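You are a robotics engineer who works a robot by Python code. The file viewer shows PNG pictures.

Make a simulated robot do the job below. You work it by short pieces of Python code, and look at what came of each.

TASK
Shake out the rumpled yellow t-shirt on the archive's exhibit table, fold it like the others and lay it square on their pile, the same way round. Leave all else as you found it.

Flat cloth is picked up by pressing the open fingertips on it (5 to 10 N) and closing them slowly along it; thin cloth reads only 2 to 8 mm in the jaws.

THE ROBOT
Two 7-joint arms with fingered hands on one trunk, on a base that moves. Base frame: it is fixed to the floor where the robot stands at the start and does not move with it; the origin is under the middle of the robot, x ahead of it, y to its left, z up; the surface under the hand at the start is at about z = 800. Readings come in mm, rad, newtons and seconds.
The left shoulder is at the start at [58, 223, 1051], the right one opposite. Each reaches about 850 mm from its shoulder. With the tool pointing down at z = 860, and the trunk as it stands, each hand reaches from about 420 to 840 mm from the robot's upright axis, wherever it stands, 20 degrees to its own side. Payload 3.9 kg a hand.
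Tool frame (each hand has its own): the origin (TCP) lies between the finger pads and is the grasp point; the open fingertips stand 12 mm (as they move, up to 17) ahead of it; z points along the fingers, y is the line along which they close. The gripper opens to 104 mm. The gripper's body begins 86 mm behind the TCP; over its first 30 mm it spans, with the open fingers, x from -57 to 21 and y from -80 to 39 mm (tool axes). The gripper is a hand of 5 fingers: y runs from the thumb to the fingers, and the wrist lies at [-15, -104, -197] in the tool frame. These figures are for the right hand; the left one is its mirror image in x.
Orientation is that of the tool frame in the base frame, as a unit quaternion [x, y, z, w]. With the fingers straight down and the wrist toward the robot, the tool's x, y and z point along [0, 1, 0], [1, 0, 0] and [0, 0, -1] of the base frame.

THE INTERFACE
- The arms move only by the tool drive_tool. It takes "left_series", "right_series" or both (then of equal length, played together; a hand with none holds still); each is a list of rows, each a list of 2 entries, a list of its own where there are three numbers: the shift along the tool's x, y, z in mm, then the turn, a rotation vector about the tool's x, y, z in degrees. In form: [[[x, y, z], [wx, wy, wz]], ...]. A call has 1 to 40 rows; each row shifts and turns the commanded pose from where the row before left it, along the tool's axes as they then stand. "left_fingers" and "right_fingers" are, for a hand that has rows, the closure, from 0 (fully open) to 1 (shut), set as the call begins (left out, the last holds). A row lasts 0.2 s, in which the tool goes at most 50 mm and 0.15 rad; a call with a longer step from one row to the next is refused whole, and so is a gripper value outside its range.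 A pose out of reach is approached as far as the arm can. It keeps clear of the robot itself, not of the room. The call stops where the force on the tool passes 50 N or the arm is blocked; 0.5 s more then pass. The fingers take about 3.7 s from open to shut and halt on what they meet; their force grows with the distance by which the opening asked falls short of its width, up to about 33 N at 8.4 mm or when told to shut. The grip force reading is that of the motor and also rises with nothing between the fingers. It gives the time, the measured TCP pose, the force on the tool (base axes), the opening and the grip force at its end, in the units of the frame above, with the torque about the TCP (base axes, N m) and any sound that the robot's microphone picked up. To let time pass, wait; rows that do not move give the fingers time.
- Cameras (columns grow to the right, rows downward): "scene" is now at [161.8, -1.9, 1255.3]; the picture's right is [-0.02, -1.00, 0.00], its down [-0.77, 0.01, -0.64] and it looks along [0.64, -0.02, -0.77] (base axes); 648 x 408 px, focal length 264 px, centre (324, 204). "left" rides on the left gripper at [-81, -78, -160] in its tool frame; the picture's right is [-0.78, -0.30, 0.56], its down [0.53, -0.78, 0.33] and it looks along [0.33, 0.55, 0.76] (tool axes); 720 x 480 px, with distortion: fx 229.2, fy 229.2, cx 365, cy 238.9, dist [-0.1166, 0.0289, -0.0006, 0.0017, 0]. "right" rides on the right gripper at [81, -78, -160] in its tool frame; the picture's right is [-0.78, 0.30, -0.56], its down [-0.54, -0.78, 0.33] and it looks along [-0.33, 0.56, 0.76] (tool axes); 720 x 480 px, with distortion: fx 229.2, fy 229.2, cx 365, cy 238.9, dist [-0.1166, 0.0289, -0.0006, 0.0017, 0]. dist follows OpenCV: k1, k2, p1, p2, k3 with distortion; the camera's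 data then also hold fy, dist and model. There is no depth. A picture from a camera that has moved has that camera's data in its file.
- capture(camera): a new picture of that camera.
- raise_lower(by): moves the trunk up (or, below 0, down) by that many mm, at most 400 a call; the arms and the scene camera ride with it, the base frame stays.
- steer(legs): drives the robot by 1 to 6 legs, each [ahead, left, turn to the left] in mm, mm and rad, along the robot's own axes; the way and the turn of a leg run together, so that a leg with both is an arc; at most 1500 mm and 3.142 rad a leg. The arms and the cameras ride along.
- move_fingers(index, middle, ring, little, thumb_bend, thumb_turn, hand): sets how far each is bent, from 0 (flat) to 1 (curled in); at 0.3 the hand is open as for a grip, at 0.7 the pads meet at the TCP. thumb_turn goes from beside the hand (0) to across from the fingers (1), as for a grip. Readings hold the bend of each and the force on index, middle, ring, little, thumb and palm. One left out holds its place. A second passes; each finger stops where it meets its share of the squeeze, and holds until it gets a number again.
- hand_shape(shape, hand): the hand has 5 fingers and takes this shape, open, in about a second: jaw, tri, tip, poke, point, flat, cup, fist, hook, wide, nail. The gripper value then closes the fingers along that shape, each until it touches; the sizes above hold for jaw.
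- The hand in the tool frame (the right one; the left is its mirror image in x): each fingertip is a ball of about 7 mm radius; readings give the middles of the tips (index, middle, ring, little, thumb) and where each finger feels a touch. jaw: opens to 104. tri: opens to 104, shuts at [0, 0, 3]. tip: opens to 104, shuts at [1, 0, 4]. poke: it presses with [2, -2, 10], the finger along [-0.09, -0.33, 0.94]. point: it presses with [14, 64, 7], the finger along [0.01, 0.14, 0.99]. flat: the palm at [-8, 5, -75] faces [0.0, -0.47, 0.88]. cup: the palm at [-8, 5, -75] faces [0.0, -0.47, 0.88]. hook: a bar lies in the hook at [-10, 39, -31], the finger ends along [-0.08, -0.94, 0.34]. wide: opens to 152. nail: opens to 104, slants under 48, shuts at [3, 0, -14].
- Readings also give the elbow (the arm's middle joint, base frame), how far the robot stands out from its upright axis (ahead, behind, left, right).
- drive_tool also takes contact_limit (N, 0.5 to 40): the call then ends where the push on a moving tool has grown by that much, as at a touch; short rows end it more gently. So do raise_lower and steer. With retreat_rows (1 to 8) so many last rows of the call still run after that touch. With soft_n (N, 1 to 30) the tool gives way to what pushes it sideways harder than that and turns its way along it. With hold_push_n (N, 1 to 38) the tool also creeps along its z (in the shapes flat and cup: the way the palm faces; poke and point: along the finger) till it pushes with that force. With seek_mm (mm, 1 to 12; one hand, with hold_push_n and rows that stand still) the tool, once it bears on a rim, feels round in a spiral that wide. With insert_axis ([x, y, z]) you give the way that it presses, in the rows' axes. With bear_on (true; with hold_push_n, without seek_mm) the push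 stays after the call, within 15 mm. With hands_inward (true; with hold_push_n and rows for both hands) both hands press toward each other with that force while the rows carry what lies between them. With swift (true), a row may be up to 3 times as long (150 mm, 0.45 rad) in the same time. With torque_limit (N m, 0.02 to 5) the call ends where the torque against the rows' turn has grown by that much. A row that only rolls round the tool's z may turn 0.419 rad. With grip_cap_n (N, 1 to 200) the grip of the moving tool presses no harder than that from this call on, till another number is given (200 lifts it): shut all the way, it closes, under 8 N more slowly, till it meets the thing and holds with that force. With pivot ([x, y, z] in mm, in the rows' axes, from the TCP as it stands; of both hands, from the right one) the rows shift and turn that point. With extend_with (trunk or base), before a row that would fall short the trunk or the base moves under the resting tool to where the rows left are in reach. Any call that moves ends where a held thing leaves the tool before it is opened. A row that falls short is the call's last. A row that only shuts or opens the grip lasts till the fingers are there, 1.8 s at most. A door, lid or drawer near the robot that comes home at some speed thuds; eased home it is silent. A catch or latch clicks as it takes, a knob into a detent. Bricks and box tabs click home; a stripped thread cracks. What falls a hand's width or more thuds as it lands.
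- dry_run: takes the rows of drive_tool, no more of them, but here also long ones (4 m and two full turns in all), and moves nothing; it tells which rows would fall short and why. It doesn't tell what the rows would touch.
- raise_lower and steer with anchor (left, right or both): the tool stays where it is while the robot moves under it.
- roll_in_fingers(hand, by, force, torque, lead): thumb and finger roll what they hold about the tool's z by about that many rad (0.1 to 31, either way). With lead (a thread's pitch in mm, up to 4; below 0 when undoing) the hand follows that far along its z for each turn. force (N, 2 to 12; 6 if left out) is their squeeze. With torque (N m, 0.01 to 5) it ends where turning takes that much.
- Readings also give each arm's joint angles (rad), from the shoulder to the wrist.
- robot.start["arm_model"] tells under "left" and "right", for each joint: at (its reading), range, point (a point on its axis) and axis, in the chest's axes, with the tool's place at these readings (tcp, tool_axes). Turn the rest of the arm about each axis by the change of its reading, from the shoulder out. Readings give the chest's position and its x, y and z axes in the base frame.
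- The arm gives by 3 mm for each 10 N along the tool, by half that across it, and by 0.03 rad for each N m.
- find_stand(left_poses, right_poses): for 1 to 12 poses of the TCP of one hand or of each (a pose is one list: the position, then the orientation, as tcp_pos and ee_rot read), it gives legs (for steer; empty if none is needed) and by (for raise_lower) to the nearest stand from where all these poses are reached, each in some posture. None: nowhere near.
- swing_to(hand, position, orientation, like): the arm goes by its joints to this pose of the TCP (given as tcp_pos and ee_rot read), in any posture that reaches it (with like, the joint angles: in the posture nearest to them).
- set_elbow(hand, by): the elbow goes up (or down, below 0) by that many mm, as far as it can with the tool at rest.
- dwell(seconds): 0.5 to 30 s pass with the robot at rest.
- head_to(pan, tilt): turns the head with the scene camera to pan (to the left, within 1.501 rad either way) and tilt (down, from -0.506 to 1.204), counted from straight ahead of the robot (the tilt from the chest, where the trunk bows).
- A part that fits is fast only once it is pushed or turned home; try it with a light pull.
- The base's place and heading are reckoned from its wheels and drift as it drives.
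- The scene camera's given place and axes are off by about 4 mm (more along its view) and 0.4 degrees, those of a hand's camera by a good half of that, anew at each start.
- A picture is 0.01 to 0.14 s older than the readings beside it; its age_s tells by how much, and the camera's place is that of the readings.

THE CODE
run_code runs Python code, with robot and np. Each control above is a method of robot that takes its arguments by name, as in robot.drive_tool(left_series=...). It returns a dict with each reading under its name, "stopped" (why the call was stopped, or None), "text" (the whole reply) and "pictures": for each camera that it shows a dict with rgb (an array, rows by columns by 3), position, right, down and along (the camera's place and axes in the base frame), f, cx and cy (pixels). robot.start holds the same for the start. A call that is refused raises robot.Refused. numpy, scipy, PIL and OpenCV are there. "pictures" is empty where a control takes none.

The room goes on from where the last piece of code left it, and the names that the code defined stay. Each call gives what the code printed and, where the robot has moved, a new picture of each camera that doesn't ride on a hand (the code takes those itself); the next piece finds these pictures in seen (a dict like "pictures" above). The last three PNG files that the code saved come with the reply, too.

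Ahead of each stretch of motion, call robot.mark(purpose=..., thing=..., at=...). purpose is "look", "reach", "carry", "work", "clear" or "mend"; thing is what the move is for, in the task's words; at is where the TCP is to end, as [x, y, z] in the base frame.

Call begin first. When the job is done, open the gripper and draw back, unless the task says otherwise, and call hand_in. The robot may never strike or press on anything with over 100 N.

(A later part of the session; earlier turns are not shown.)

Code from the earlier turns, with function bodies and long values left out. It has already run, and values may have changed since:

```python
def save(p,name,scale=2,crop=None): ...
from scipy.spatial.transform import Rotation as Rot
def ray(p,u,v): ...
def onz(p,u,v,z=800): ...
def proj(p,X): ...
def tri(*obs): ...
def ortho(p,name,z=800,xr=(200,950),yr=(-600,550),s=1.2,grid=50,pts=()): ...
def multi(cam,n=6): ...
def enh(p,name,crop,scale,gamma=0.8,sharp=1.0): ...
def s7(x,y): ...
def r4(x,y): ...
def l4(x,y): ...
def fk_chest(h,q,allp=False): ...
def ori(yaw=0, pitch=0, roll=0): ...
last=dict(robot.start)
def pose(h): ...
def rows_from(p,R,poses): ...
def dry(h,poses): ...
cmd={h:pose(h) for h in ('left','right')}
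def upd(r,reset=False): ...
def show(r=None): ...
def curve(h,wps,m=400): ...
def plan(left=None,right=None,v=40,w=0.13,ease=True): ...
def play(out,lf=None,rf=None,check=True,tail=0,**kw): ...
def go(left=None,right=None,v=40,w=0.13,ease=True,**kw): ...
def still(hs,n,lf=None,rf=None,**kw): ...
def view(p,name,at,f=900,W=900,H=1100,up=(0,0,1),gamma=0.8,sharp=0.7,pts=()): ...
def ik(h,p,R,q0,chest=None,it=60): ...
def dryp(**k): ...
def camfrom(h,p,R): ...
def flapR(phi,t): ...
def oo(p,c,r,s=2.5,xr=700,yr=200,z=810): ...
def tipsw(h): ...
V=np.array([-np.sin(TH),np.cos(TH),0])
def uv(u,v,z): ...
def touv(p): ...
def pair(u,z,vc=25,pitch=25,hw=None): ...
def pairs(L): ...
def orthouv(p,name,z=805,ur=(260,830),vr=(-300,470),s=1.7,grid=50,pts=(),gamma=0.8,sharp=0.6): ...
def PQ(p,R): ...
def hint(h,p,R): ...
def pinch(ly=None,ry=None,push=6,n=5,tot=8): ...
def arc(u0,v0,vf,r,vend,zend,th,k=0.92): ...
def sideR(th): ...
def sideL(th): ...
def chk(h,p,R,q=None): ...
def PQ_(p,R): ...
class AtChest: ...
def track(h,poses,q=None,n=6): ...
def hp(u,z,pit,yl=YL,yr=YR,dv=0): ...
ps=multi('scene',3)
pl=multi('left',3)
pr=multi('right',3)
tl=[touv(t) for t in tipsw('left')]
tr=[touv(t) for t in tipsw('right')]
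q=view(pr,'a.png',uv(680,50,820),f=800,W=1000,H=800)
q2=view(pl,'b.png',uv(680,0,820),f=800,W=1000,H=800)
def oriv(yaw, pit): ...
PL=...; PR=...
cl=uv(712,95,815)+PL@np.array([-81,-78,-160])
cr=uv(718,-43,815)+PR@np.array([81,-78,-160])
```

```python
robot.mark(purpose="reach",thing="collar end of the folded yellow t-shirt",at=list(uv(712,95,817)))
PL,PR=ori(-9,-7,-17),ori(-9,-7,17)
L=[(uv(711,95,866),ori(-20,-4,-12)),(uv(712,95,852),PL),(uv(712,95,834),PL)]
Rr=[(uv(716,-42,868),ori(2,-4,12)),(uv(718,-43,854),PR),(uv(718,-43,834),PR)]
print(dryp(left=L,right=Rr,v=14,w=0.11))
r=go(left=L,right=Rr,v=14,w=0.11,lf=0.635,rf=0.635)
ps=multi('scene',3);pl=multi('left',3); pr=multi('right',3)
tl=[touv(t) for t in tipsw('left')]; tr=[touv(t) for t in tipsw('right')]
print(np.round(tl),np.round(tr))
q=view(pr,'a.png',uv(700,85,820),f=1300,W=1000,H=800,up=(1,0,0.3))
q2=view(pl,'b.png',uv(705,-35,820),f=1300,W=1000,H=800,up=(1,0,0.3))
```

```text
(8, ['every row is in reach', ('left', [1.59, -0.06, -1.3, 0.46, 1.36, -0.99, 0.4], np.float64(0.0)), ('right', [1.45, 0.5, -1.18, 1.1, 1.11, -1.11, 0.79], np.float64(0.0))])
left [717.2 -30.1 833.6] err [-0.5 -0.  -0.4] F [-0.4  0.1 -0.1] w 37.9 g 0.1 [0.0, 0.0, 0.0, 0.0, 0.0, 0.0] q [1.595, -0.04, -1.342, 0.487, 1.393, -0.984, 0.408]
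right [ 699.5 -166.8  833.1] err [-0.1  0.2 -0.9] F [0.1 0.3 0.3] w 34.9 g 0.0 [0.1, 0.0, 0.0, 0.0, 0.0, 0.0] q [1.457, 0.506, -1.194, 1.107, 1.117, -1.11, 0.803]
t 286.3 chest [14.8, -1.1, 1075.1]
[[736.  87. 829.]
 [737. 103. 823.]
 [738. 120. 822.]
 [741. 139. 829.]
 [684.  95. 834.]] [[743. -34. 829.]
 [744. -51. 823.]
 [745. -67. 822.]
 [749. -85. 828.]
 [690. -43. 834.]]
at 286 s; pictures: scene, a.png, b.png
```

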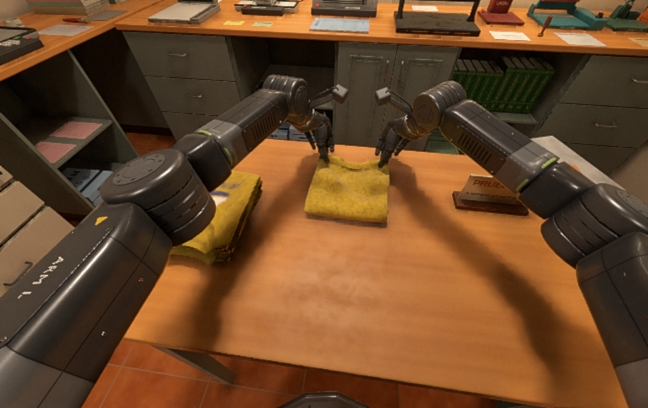

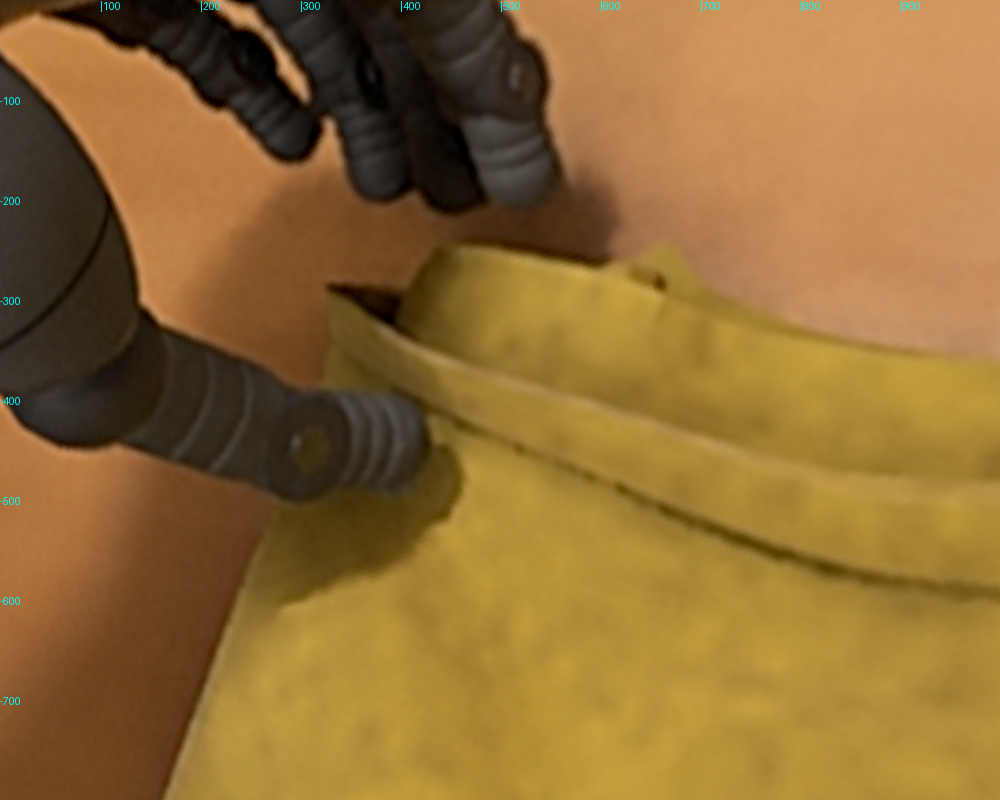

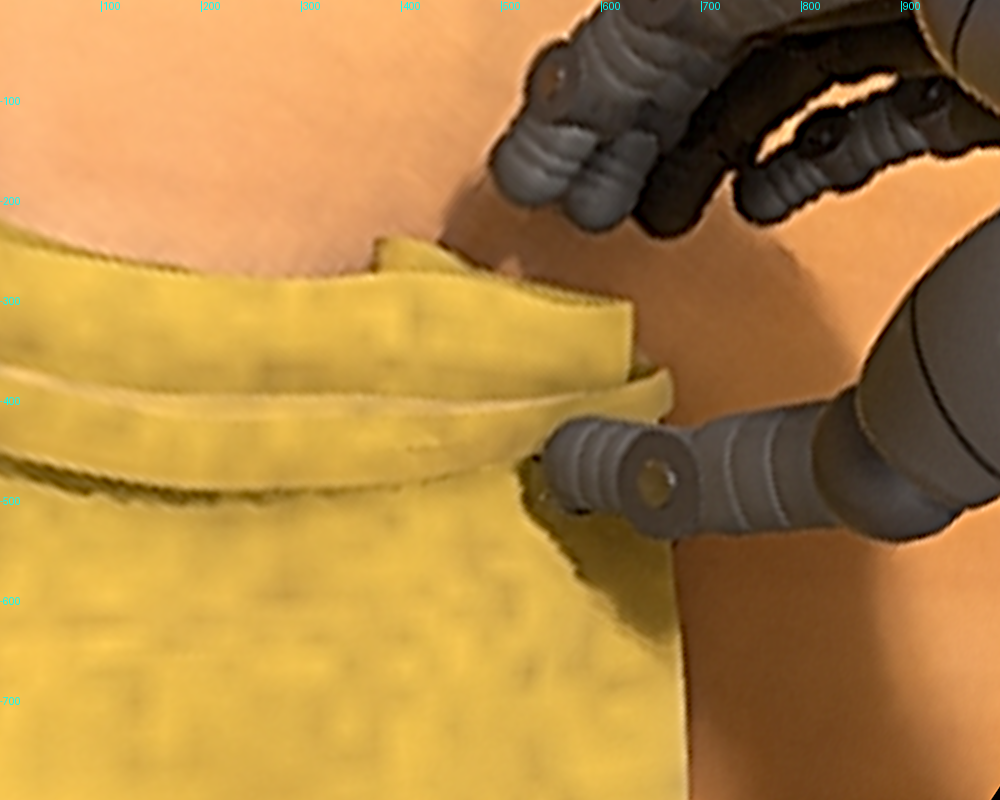

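```python
r=go(left=[(uv(711,95,814),PL)],right=[(uv(717,-43,814),PR)],v=3,ease=False,contact_limit=4)
r=still(['left','right'],3,hold_push_n=7)
ps=multi('scene',3);pl=multi('left',3); pr=multi('right',3)
tl=[touv(t) for t in tipsw('left')]; tr=[touv(t) for t in tipsw('right')]
print(np.round(tl),np.round(tr))
q=view(pr,'a.png',uv(700,85,815),f=1300,W=1000,H=800,up=(1,0,0.3))
q2=view(pl,'b.png',uv(705,-35,815),f=1300,W=1000,H=800,up=(1,0,0.3))
```

```text
STOPPED stopped in row 7 (right hand): the force on the tool changed by as much as was asked; the commanded pose now lies on the row's line, as far along as the tool got
left [716.1 -30.  818.9] err [0. 0. 0.] F [-0.4  0.   1.3] w 38.1 g 0.0 [0.1, 0.0, 1.4, 0.0, 0.0, 0.1] q [1.569, -0.044, -1.34, 0.483, 1.379, -0.963, 0.405]
right [ 699.9 -166.6  819.5] err [0. 0. 0.] F [0.3 0.  2.1] w 35.2 g 0.1 [0.0, 0.0, 1.5, 0.0, 0.0, 0.0] q [1.433, 0.501, -1.194, 1.096, 1.101, -1.087, 0.798]
t 288.3 chest [14.5, -1.0, 1075.1]
left [715.7 -30.4 818.3] err [0. 0. 0.] F [1.4 1.  5.9] w 38.5 g 0.1 [0.0, 0.0, 5.9, 0.0, 0.0, 0.0] q [1.566, -0.042, -1.342, 0.489, 1.37, -0.955, 0.41]
right [ 699.9 -166.3  819.3] err [0. 0. 0.] F [ 1.  -0.8  6.3] w 38.1 g 0.1 [0.1, 0.0, 5.9, 0.0, 0.1, 0.0] q [1.431, 0.499, -1.194, 1.094, 1.096, -1.084, 0.799]
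t 289.5 chest [13.3, -0.8, 1075.3]
[[735.  86. 813.]
 [735. 102. 808.]
 [735. 121. 807.]
 [740. 139. 814.]
 [682.  94. 818.]] [[743. -33. 815.]
 [744. -50. 810.]
 [744. -68. 809.]
 [749. -85. 815.]
 [690. -44. 821.]]
at 289 s; pictures: scene, a.png, b.png
```

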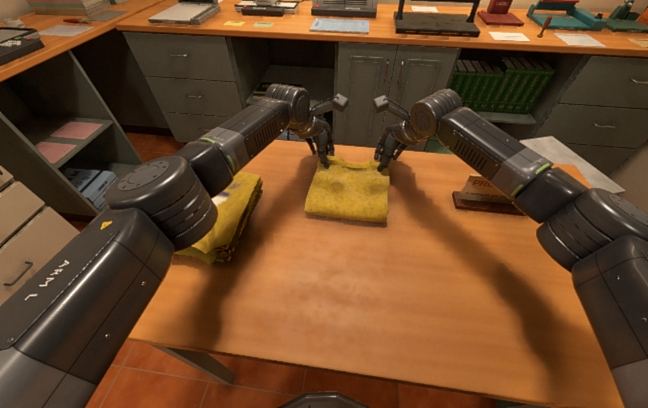

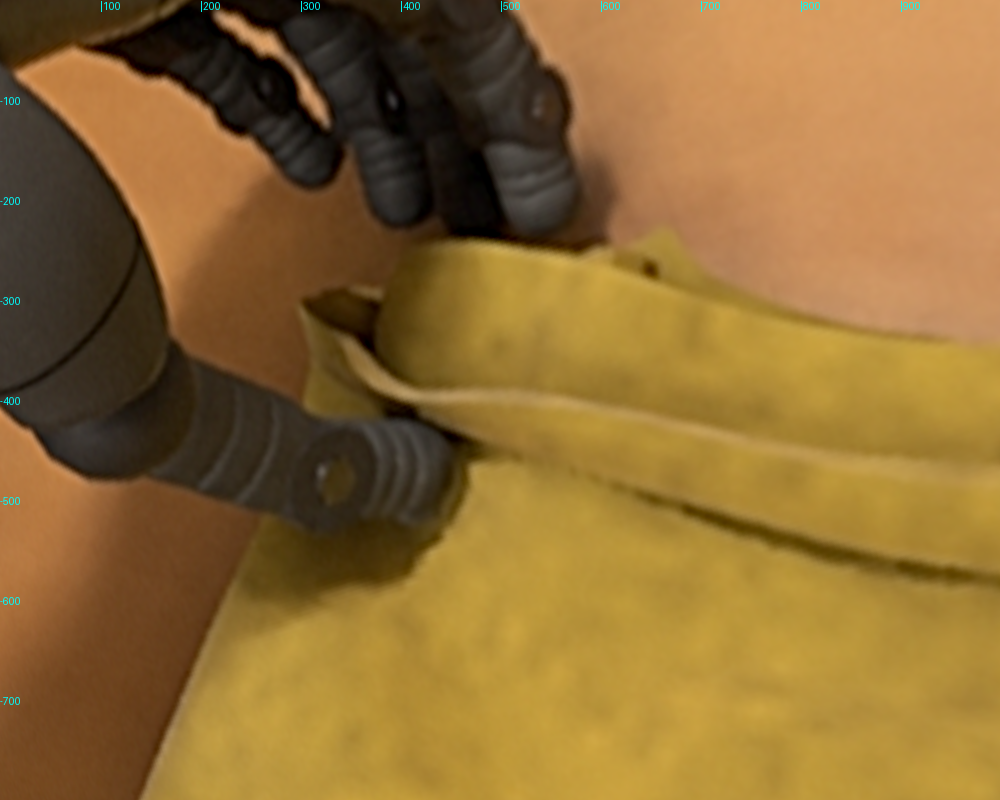

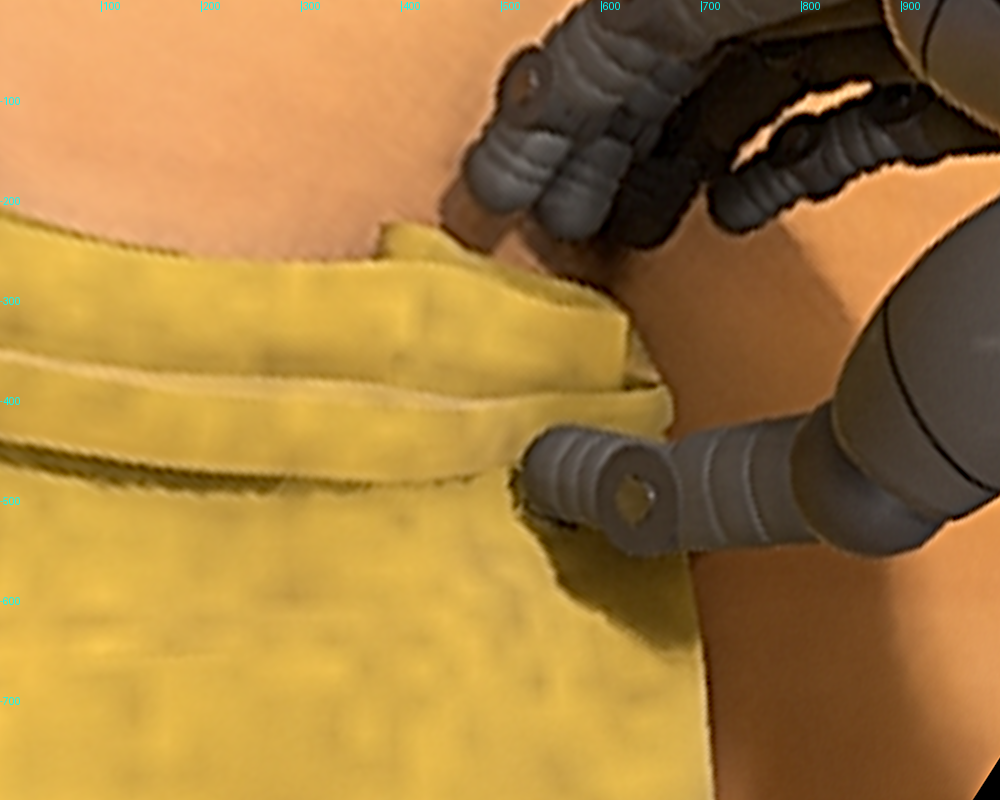

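```python
rows=[[[0,-19/7,3.5/7],[0,0,0]]]*7+[[[0,0,0],[0,0,0]]]*4
r=robot.drive_tool(left_series=rows,right_series=rows,left_fingers=1.0,right_fingers=1.0,hold_push_n=7); upd(r,True); show(r)
ps=multi('scene',3);pl=multi('left',3); pr=multi('right',3)
tl=[touv(t) for t in tipsw('left')]; tr=[touv(t) for t in tipsw('right')]
print(np.round(tl),np.round(tr)); print([touv(pose(h)[0]) for h in cmd])
q=view(pr,'a.png',uv(700,85,815),f=1300,W=1000,H=800,up=(1,0,0.3))
q2=view(pl,'b.png',uv(705,-35,815),f=1300,W=1000,H=800,up=(1,0,0.3))
```

```text
left [695.7 -28.  816. ] err [0. 0. 0.] F [0.7 0.4 6.4] w 0.0 g 32.4 [0.1, 0.0, 0.0, 0.0, 0.0, 0.0] q [1.543, 0.07, -1.372, 0.731, 1.312, -0.972, 0.567]
right [ 680.1 -161.4  816.2] err [0. 0. 0.] F [-0.3 -0.8  7.2] w 0.0 g 33.1 [0.1, 0.0, 0.0, 0.0, 0.1, 0.1] q [1.403, 0.545, -1.194, 1.21, 1.072, -1.103, 0.869]
t 292.1 chest [12.8, -0.8, 1075.2]
[[697.  86. 812.]
 [692. 104. 808.]
 [690. 119. 809.]
 [693. 137. 815.]
 [681.  92. 814.]] [[701. -32. 813.]
 [699. -52. 810.]
 [698. -67. 809.]
 [702. -85. 814.]
 [688. -39. 815.]]
[array([690. ,  93.2, 816. ]), array([697.8, -40.8, 816.2])]
at 295 s; pictures: scene, a.png, b.png
```

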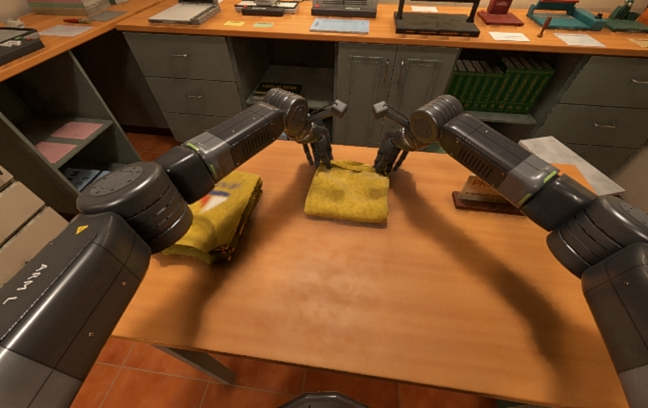

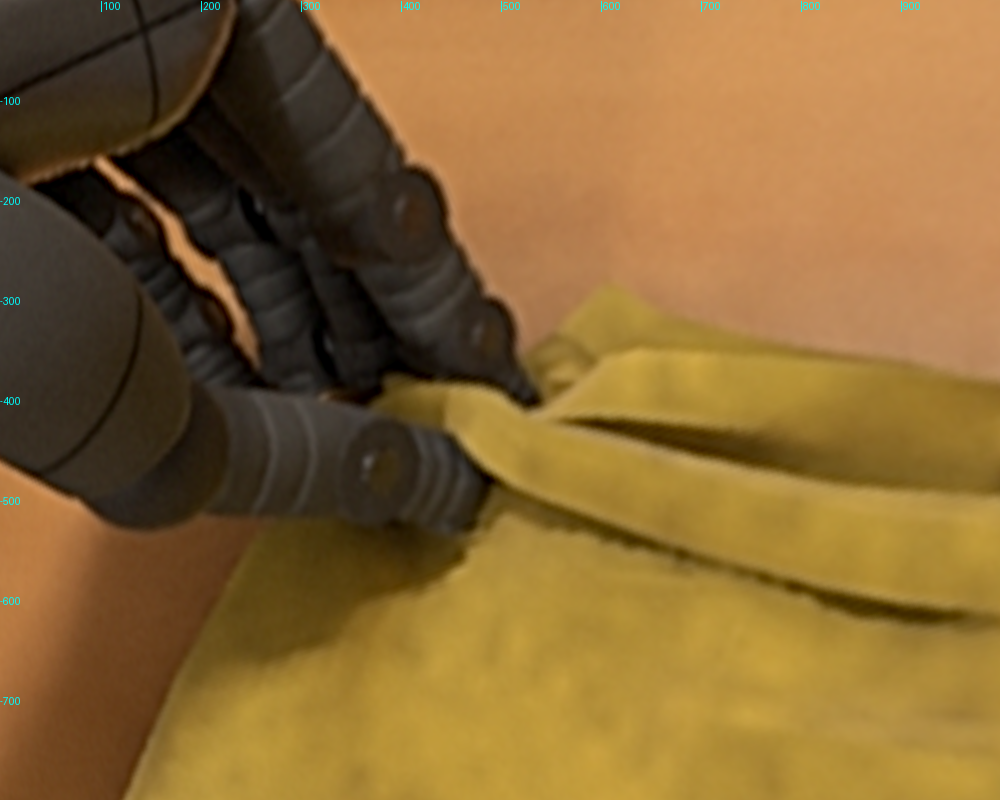

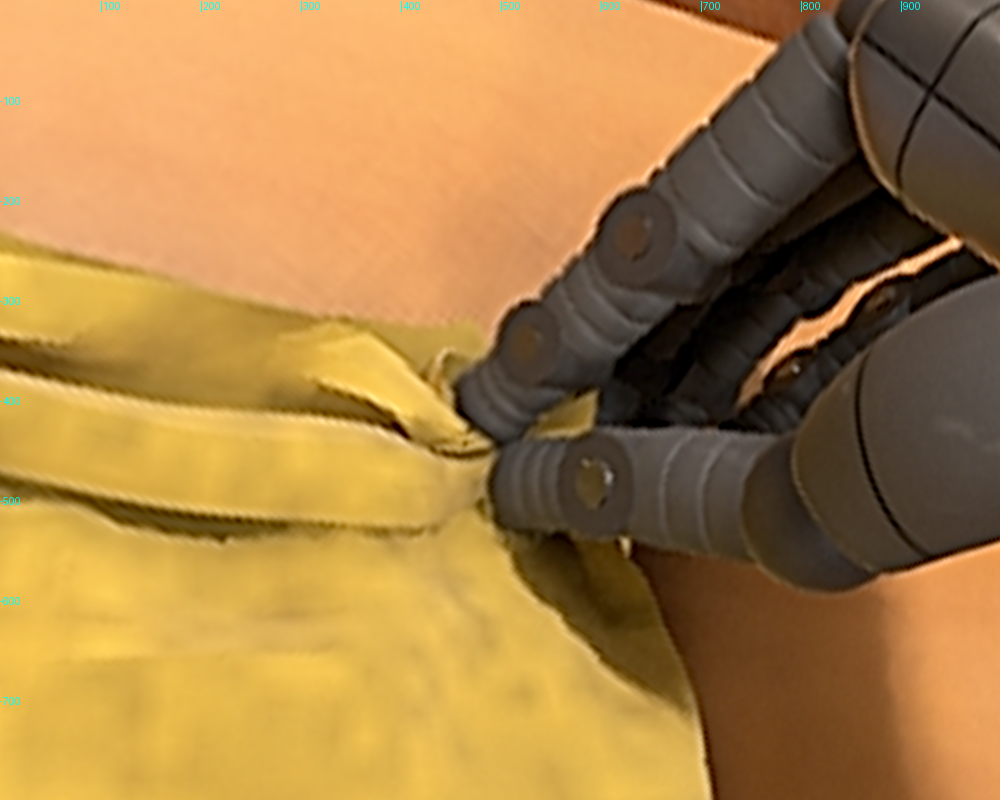

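```python
robot.mark(purpose="carry",thing="folded yellow t-shirt to the pile",at=list(uv(400,395,875)))
L=[(uv(688,93.2,845),ori(-9,-5,-17)),(uv(675,93.2,890),ori(-9,0,-17))]
Rr=[(uv(695,-40.8,845),ori(-9,-5,17)),(uv(680,-40.8,890),ori(-9,0,17))]
r=go(left=L,right=Rr,v=14)
ps=multi('scene',3);pl=multi('left',3); pr=multi('right',3)
q=view(pr,'a.png',uv(670,55,860),f=700,W=1000,H=800,up=(1,0,0.3))
q2=view(pl,'b.png',uv(675,-5,860),f=700,W=1000,H=800,up=(1,0,0.3))
q3=view(ps,'c.png',uv(640,25,850),f=1800,W=1000,H=800)
```

```text
left [681.  -25.9 884.9] err [ 0.1 -0.5 -5.1] F [-0.2  0.1 -0.1] w 0.0 g 33.2 [0.0, 0.0, 0.1, 0.0, 0.0, 0.0] q [1.614, 0.222, -1.374, 1.091, 1.164, -1.016, 0.846]
right [ 662.5 -158.2  886.9] err [-0.1  0.1 -3.1] F [ 0.   0.1 -0.2] w 0.0 g 32.7 [0.1, 0.0, 0.1, 0.1, 0.1, 0.1] q [1.457, 0.637, -1.157, 1.473, 0.962, -1.197, 1.047]
t 298.4 chest [14.5, -0.9, 1075.1]
at 302 s; pictures: scene, a.png, b.png, c.png
```

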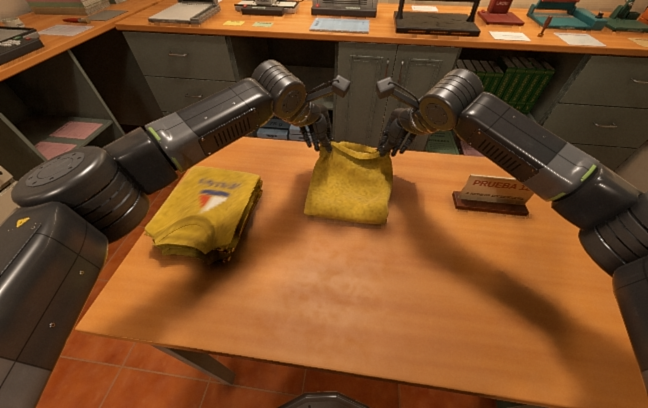

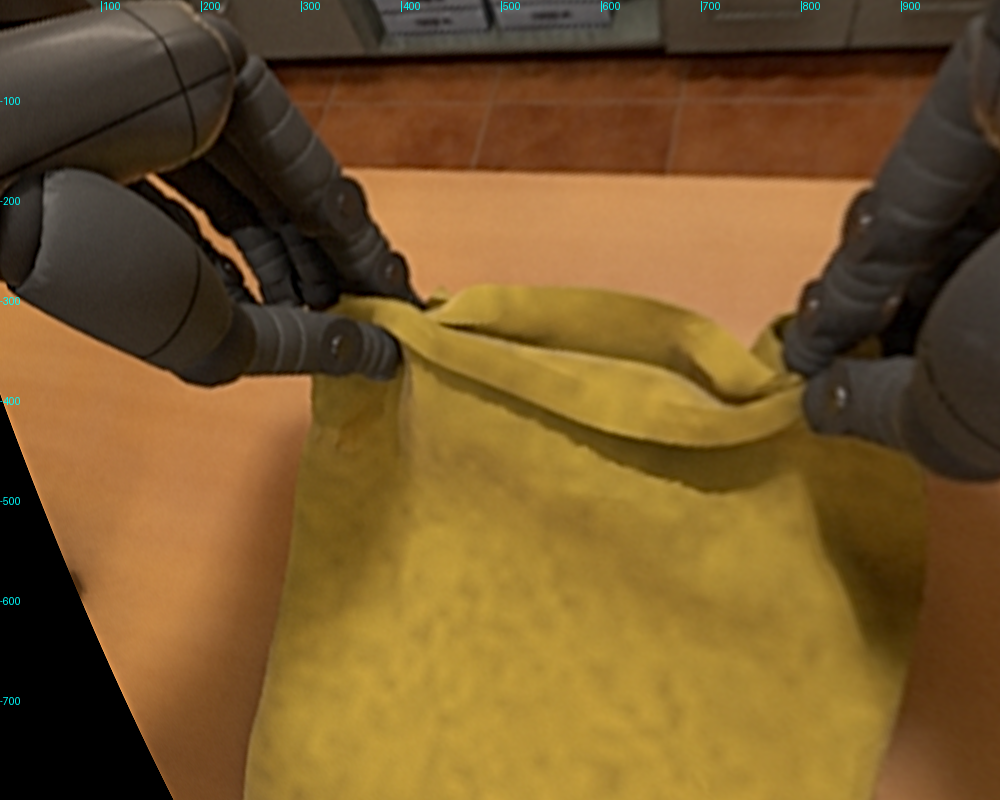

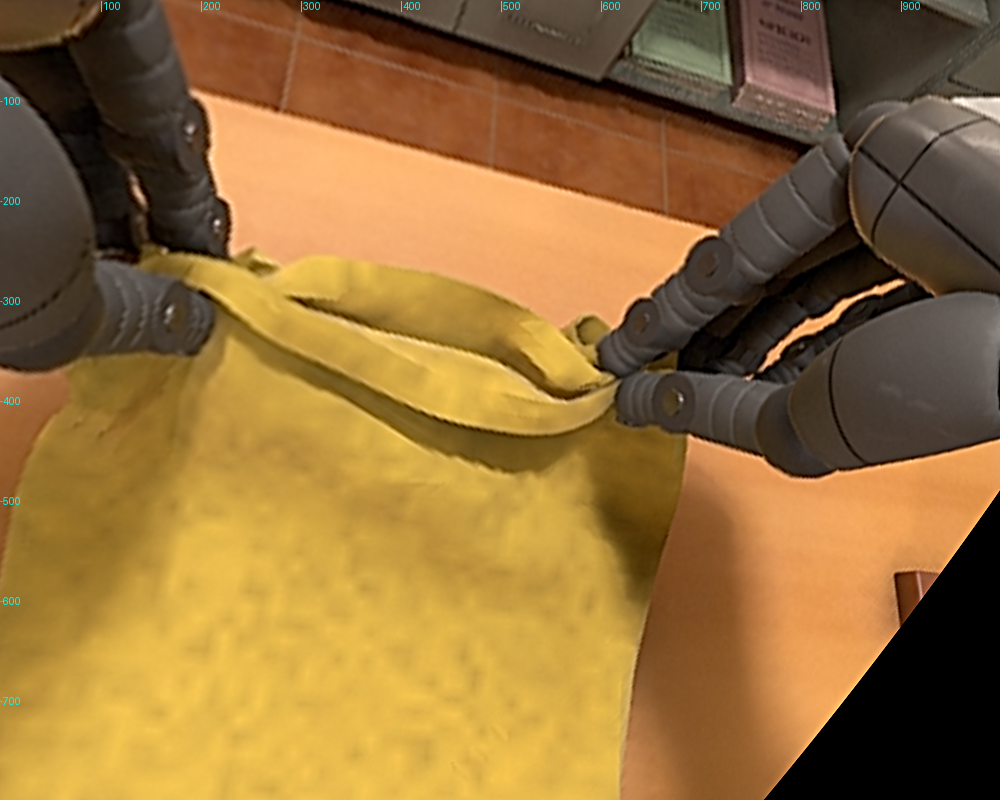

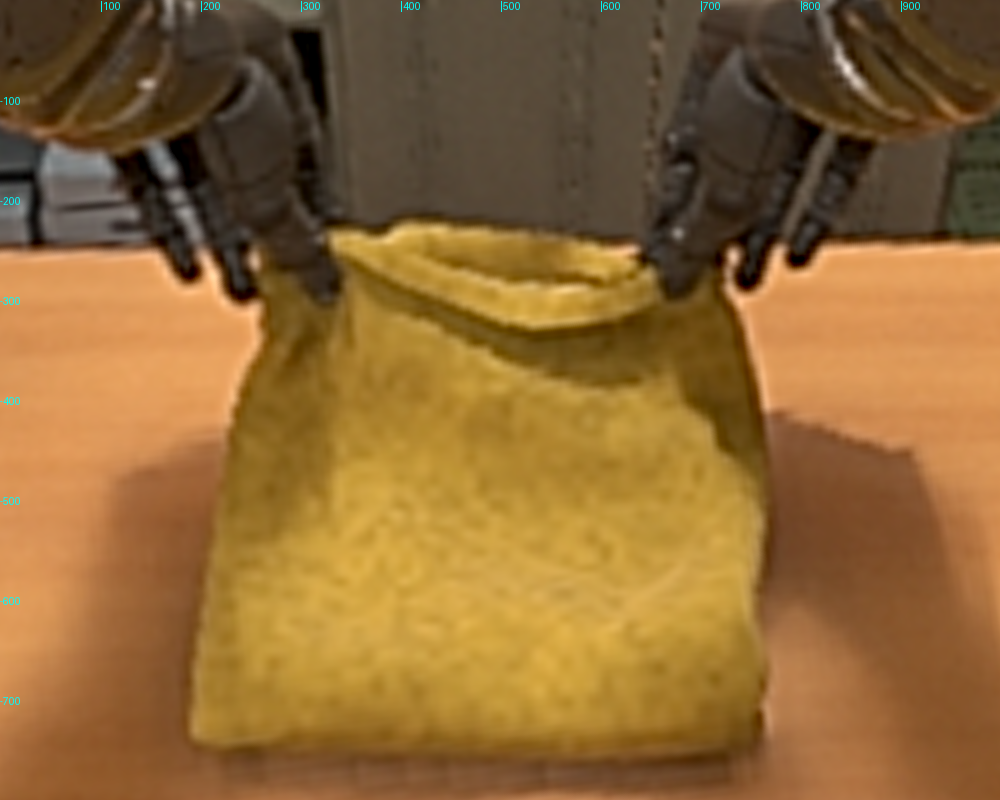

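```python
X,e=tri((q,440,290),(q2,248,250)); print(touv(X),e)
pts=[uv(705,117,807),uv(729,70,805),uv(728,-35,805),uv(713,-65,807),uv(640,119,807),uv(640,-66,807)]
q=view(pr,'a.png',uv(670,25,840),f=600,W=1000,H=800,up=(1,0,0.3),pts=pts)
q2=view(pl,'b.png',uv(675,25,840),f=600,W=1000,H=800,up=(1,0,0.3),pts=pts)
q3=view(ps,'c.png',uv(640,25,850),f=1800,W=1000,H=800,pts=pts)
```

```text
[696.5  76.5 880.8] [0.4, 0.4]
at 302 s; pictures: a.png, b.png, c.png
```

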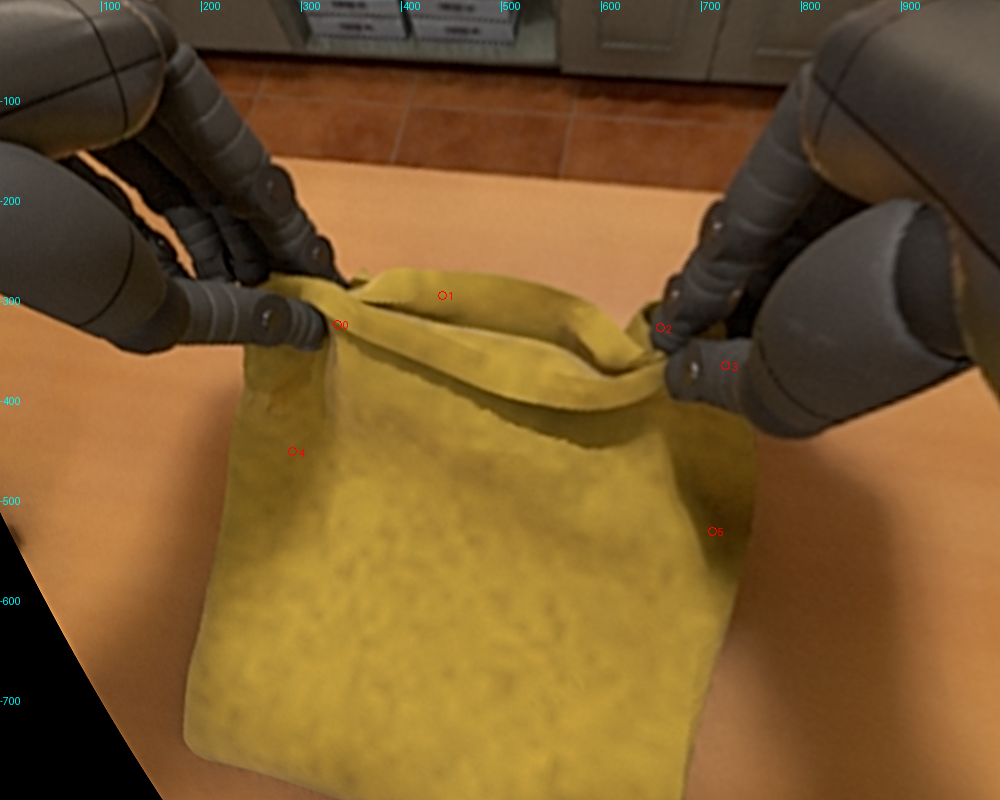

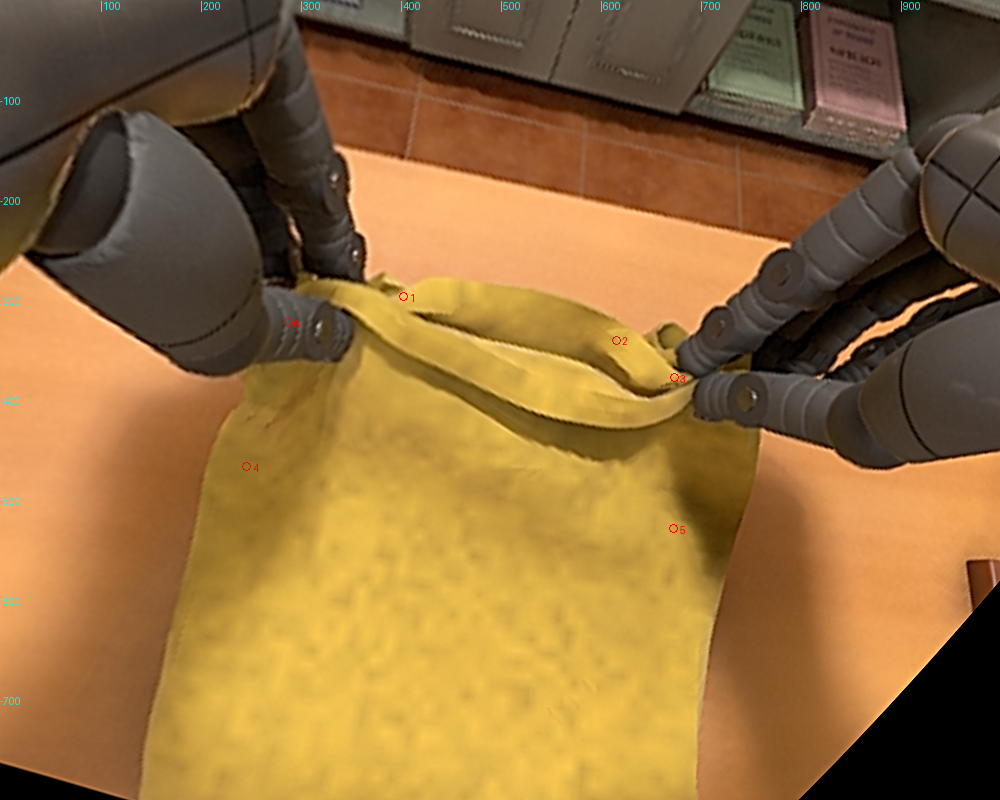

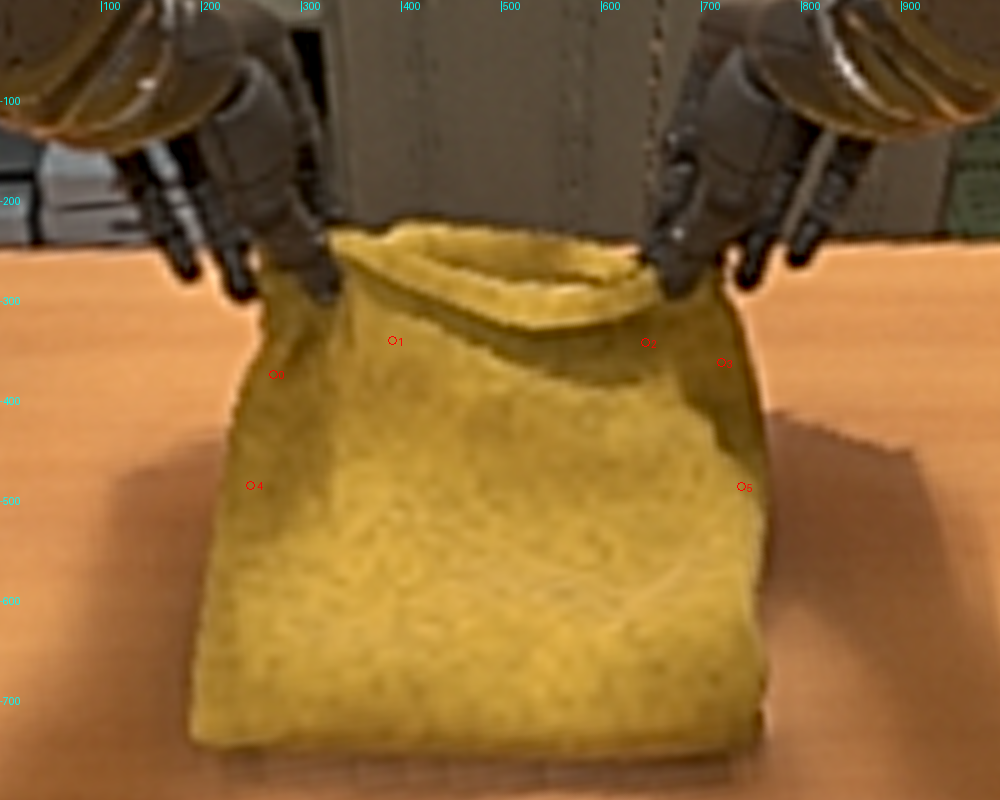

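```python
L=[(uv(640,93.2,938),ori(-9,3,-17)),(uv(585,93.2,975),ori(-9,5,-17))]
Rr=[(uv(643,-40.8,938),ori(-9,3,17)),(uv(587,-40.8,975),ori(-9,5,17))]
r=go(left=L,right=Rr,v=24)
ps=multi('scene',3);pl=multi('left',3); pr=multi('right',3)
q=view(pr,'a.png',uv(600,25,900),f=450,W=1000,H=800,up=(1,0,0.3),pts=pts)
q2=view(pl,'b.png',uv(600,25,900),f=450,W=1000,H=800,up=(1,0,0.3),pts=pts)
q3=view(ps,'c.png',uv(580,25,890),f=1400,W=1000,H=800,pts=pts)
```

```text
left [592.3 -10.7 970.5] err [ 0.  -0.9 -4.5] F [-0.1 -0.2 -0.5] w 0.0 g 32.9 [0.0, 0.0, 0.0, 0.1, 0.1, 0.0] q [1.737, 0.44, -1.36, 1.635, 1.077, -1.204, 1.201]
right [ 570.9 -142.1  971.2] err [-0.1  0.  -3.8] F [0.1 0.3 0. ] w 0.0 g 32.7 [0.0, 0.0, 0.1, 0.0, 0.0, 0.0] q [1.557, 0.763, -1.112, 1.913, 0.955, -1.457, 1.314]
t 305.8 chest [14.0, -0.7, 1074.7]
at 306 s; pictures: scene, a.png, b.png, c.png
```

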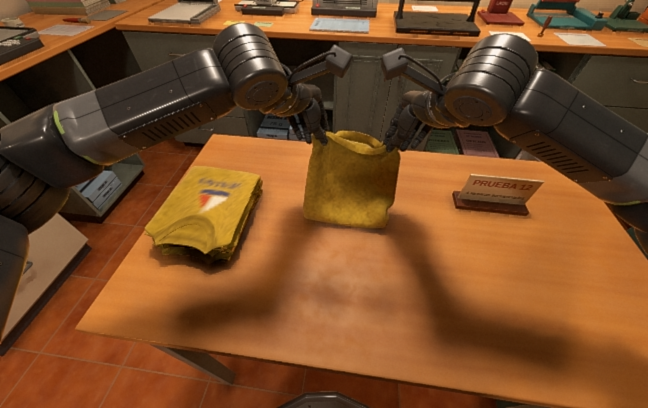

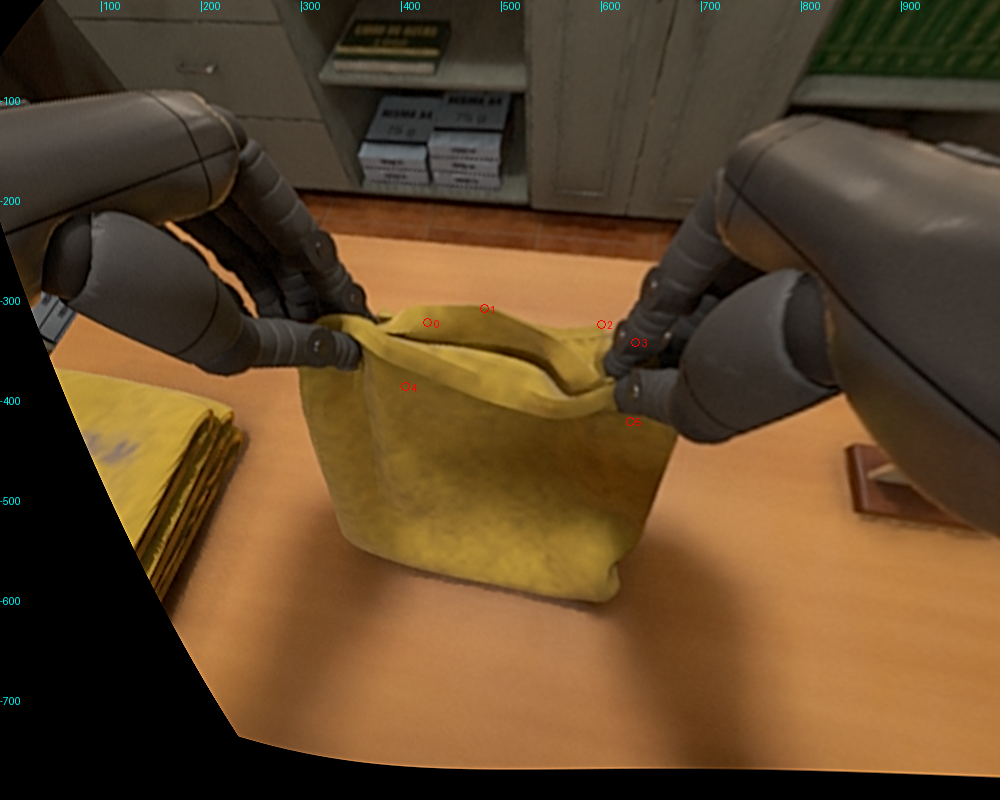

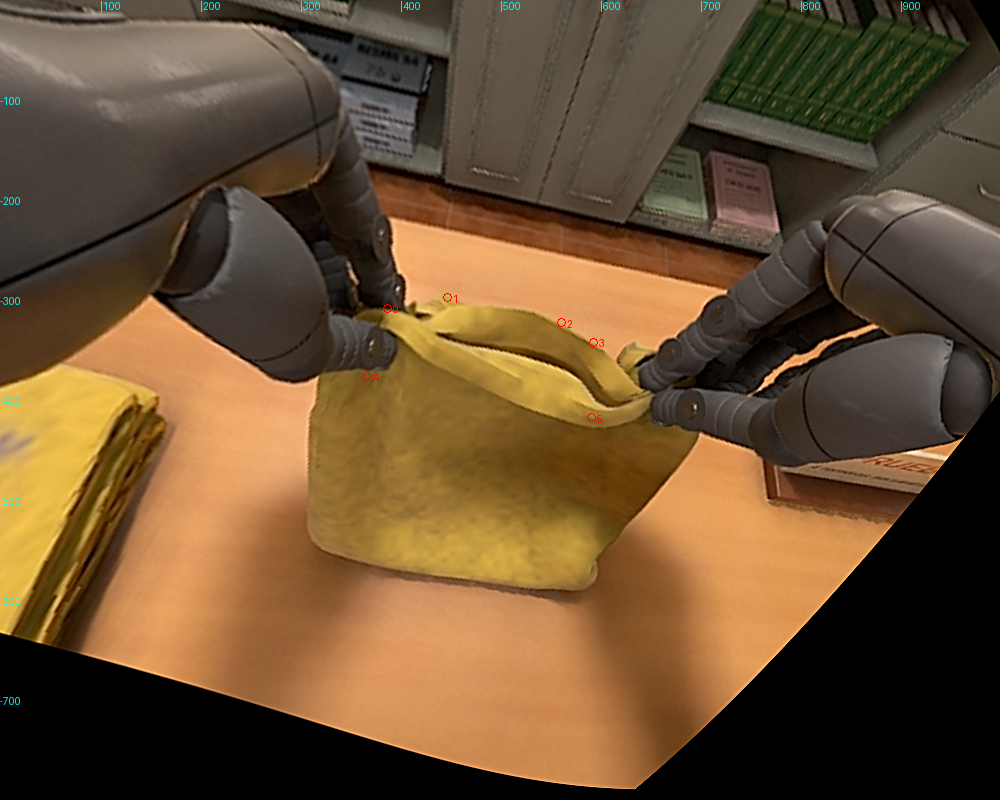

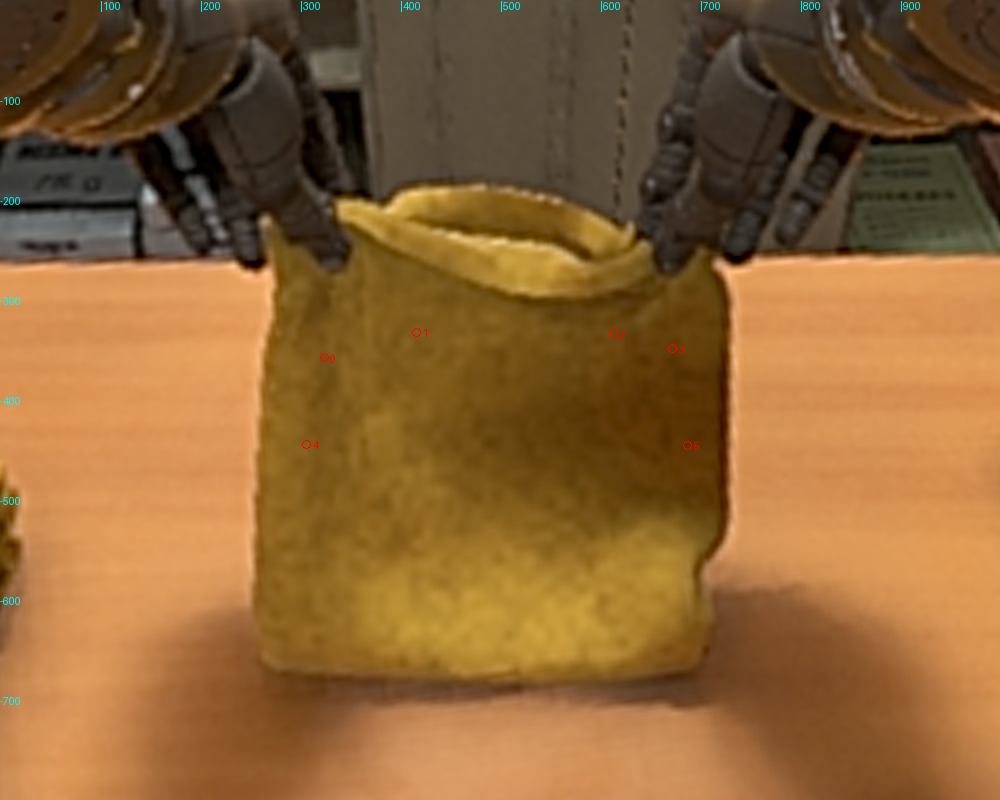

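```python
pl=multi('left',8); pr=multi('right',8)
q=view(pr,'a.png',uv(600,15,970),f=1300,W=1200,H=700,up=(1,0,0.3),pts=pts,gamma=0.9)
q2=view(pl,'b.png',uv(600,35,970),f=1300,W=1200,H=700,up=(1,0,0.3),pts=pts,gamma=0.9)
print(last['left_force'],last['right_force'])
```

```text
[-0.1, -0.2, -0.5] [0.1, 0.3, 0.0]
at 306 s; pictures: a.png, b.png
```

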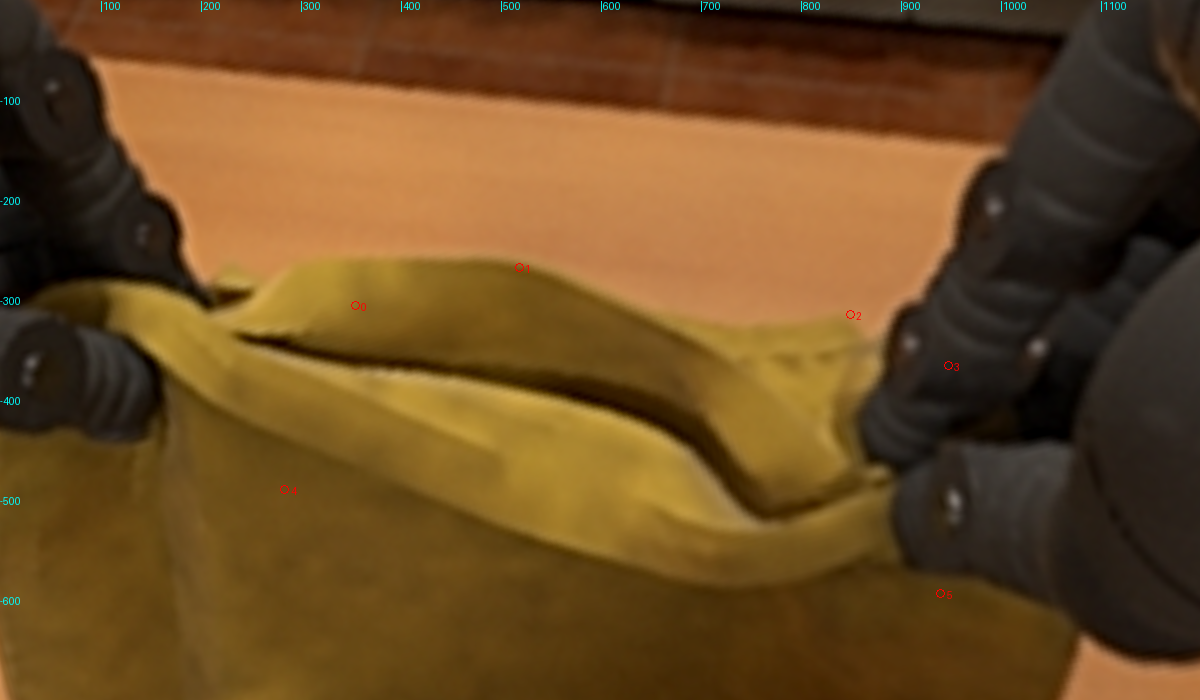

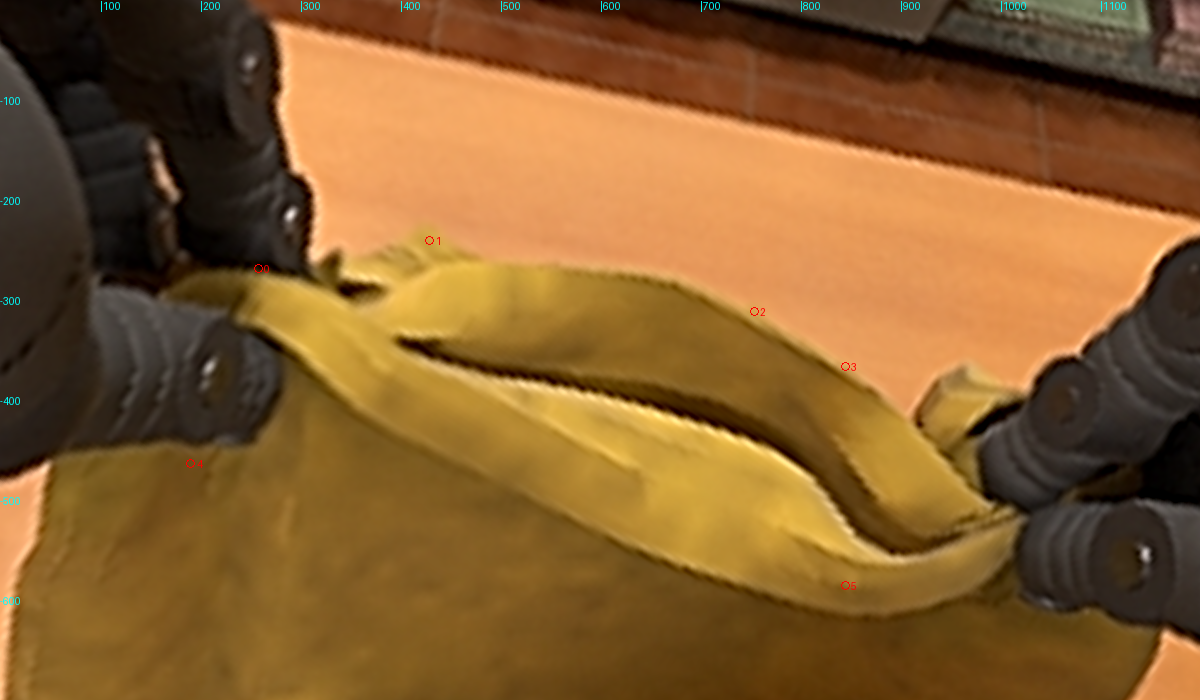

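```python
robot.mark(purpose="mend",thing="hem of the yellow t-shirt, back on its shoulders",at=list(uv(690,97,828)))
L=[(uv(642,94,935),ori(-9,2,-17)),(uv(677,96,882),ori(-9,-4,-17)),(uv(690,97,830),ori(-9,-10,-15))]
Rr=[(uv(646,-42,935),ori(-9,2,17)),(uv(684,-44,882),ori(-9,-4,17)),(uv(698,-45,830),ori(-9,-10,15))]
print(dryp(left=L,right=Rr,v=22))
r=go(left=L,right=Rr,v=22)
ps=multi('scene',3);pl=multi('left',3); pr=multi('right',3)
b=orthouv(ps,'o.png',820,(480,780),(-110,170),3,20)
q=view(pr,'a.png',uv(680,35,820),f=700,W=1000,H=800,up=(1,0,0.3))
q2=view(pl,'b.png',uv(680,15,820),f=700,W=1000,H=800,up=(1,0,0.3))
```

```text
(9, ['every row is in reach', ('left', [1.59, 0.01, -1.37, 0.61, 1.36, -1.05, 0.49], np.float64(0.0)), ('right', [1.45, 0.52, -1.19, 1.15, 1.11, -1.18, 0.81], np.float64(0.0))])
left [696.6 -25.5 825.7] err [ 0.2 -1.2 -4.3] F [-0.2  0.3 -0.3] w 0.0 g 33.0 [0.1, 0.1, 0.0, 0.1, 0.1, 0.0] q [1.574, 0.023, -1.347, 0.646, 1.323, -1.051, 0.51]
right [ 679.4 -166.4  827. ] err [-0.2 -0.9 -3. ] F [0.  0.2 0.5] w 0.0 g 33.2 [0.1, 0.0, 0.0, 0.1, 0.0, 0.0] q [1.435, 0.522, -1.173, 1.169, 1.098, -1.187, 0.815]
t 309.0 chest [14.7, -1.0, 1075.0]
at 309 s; pictures: scene, o.png, a.png, b.png
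```

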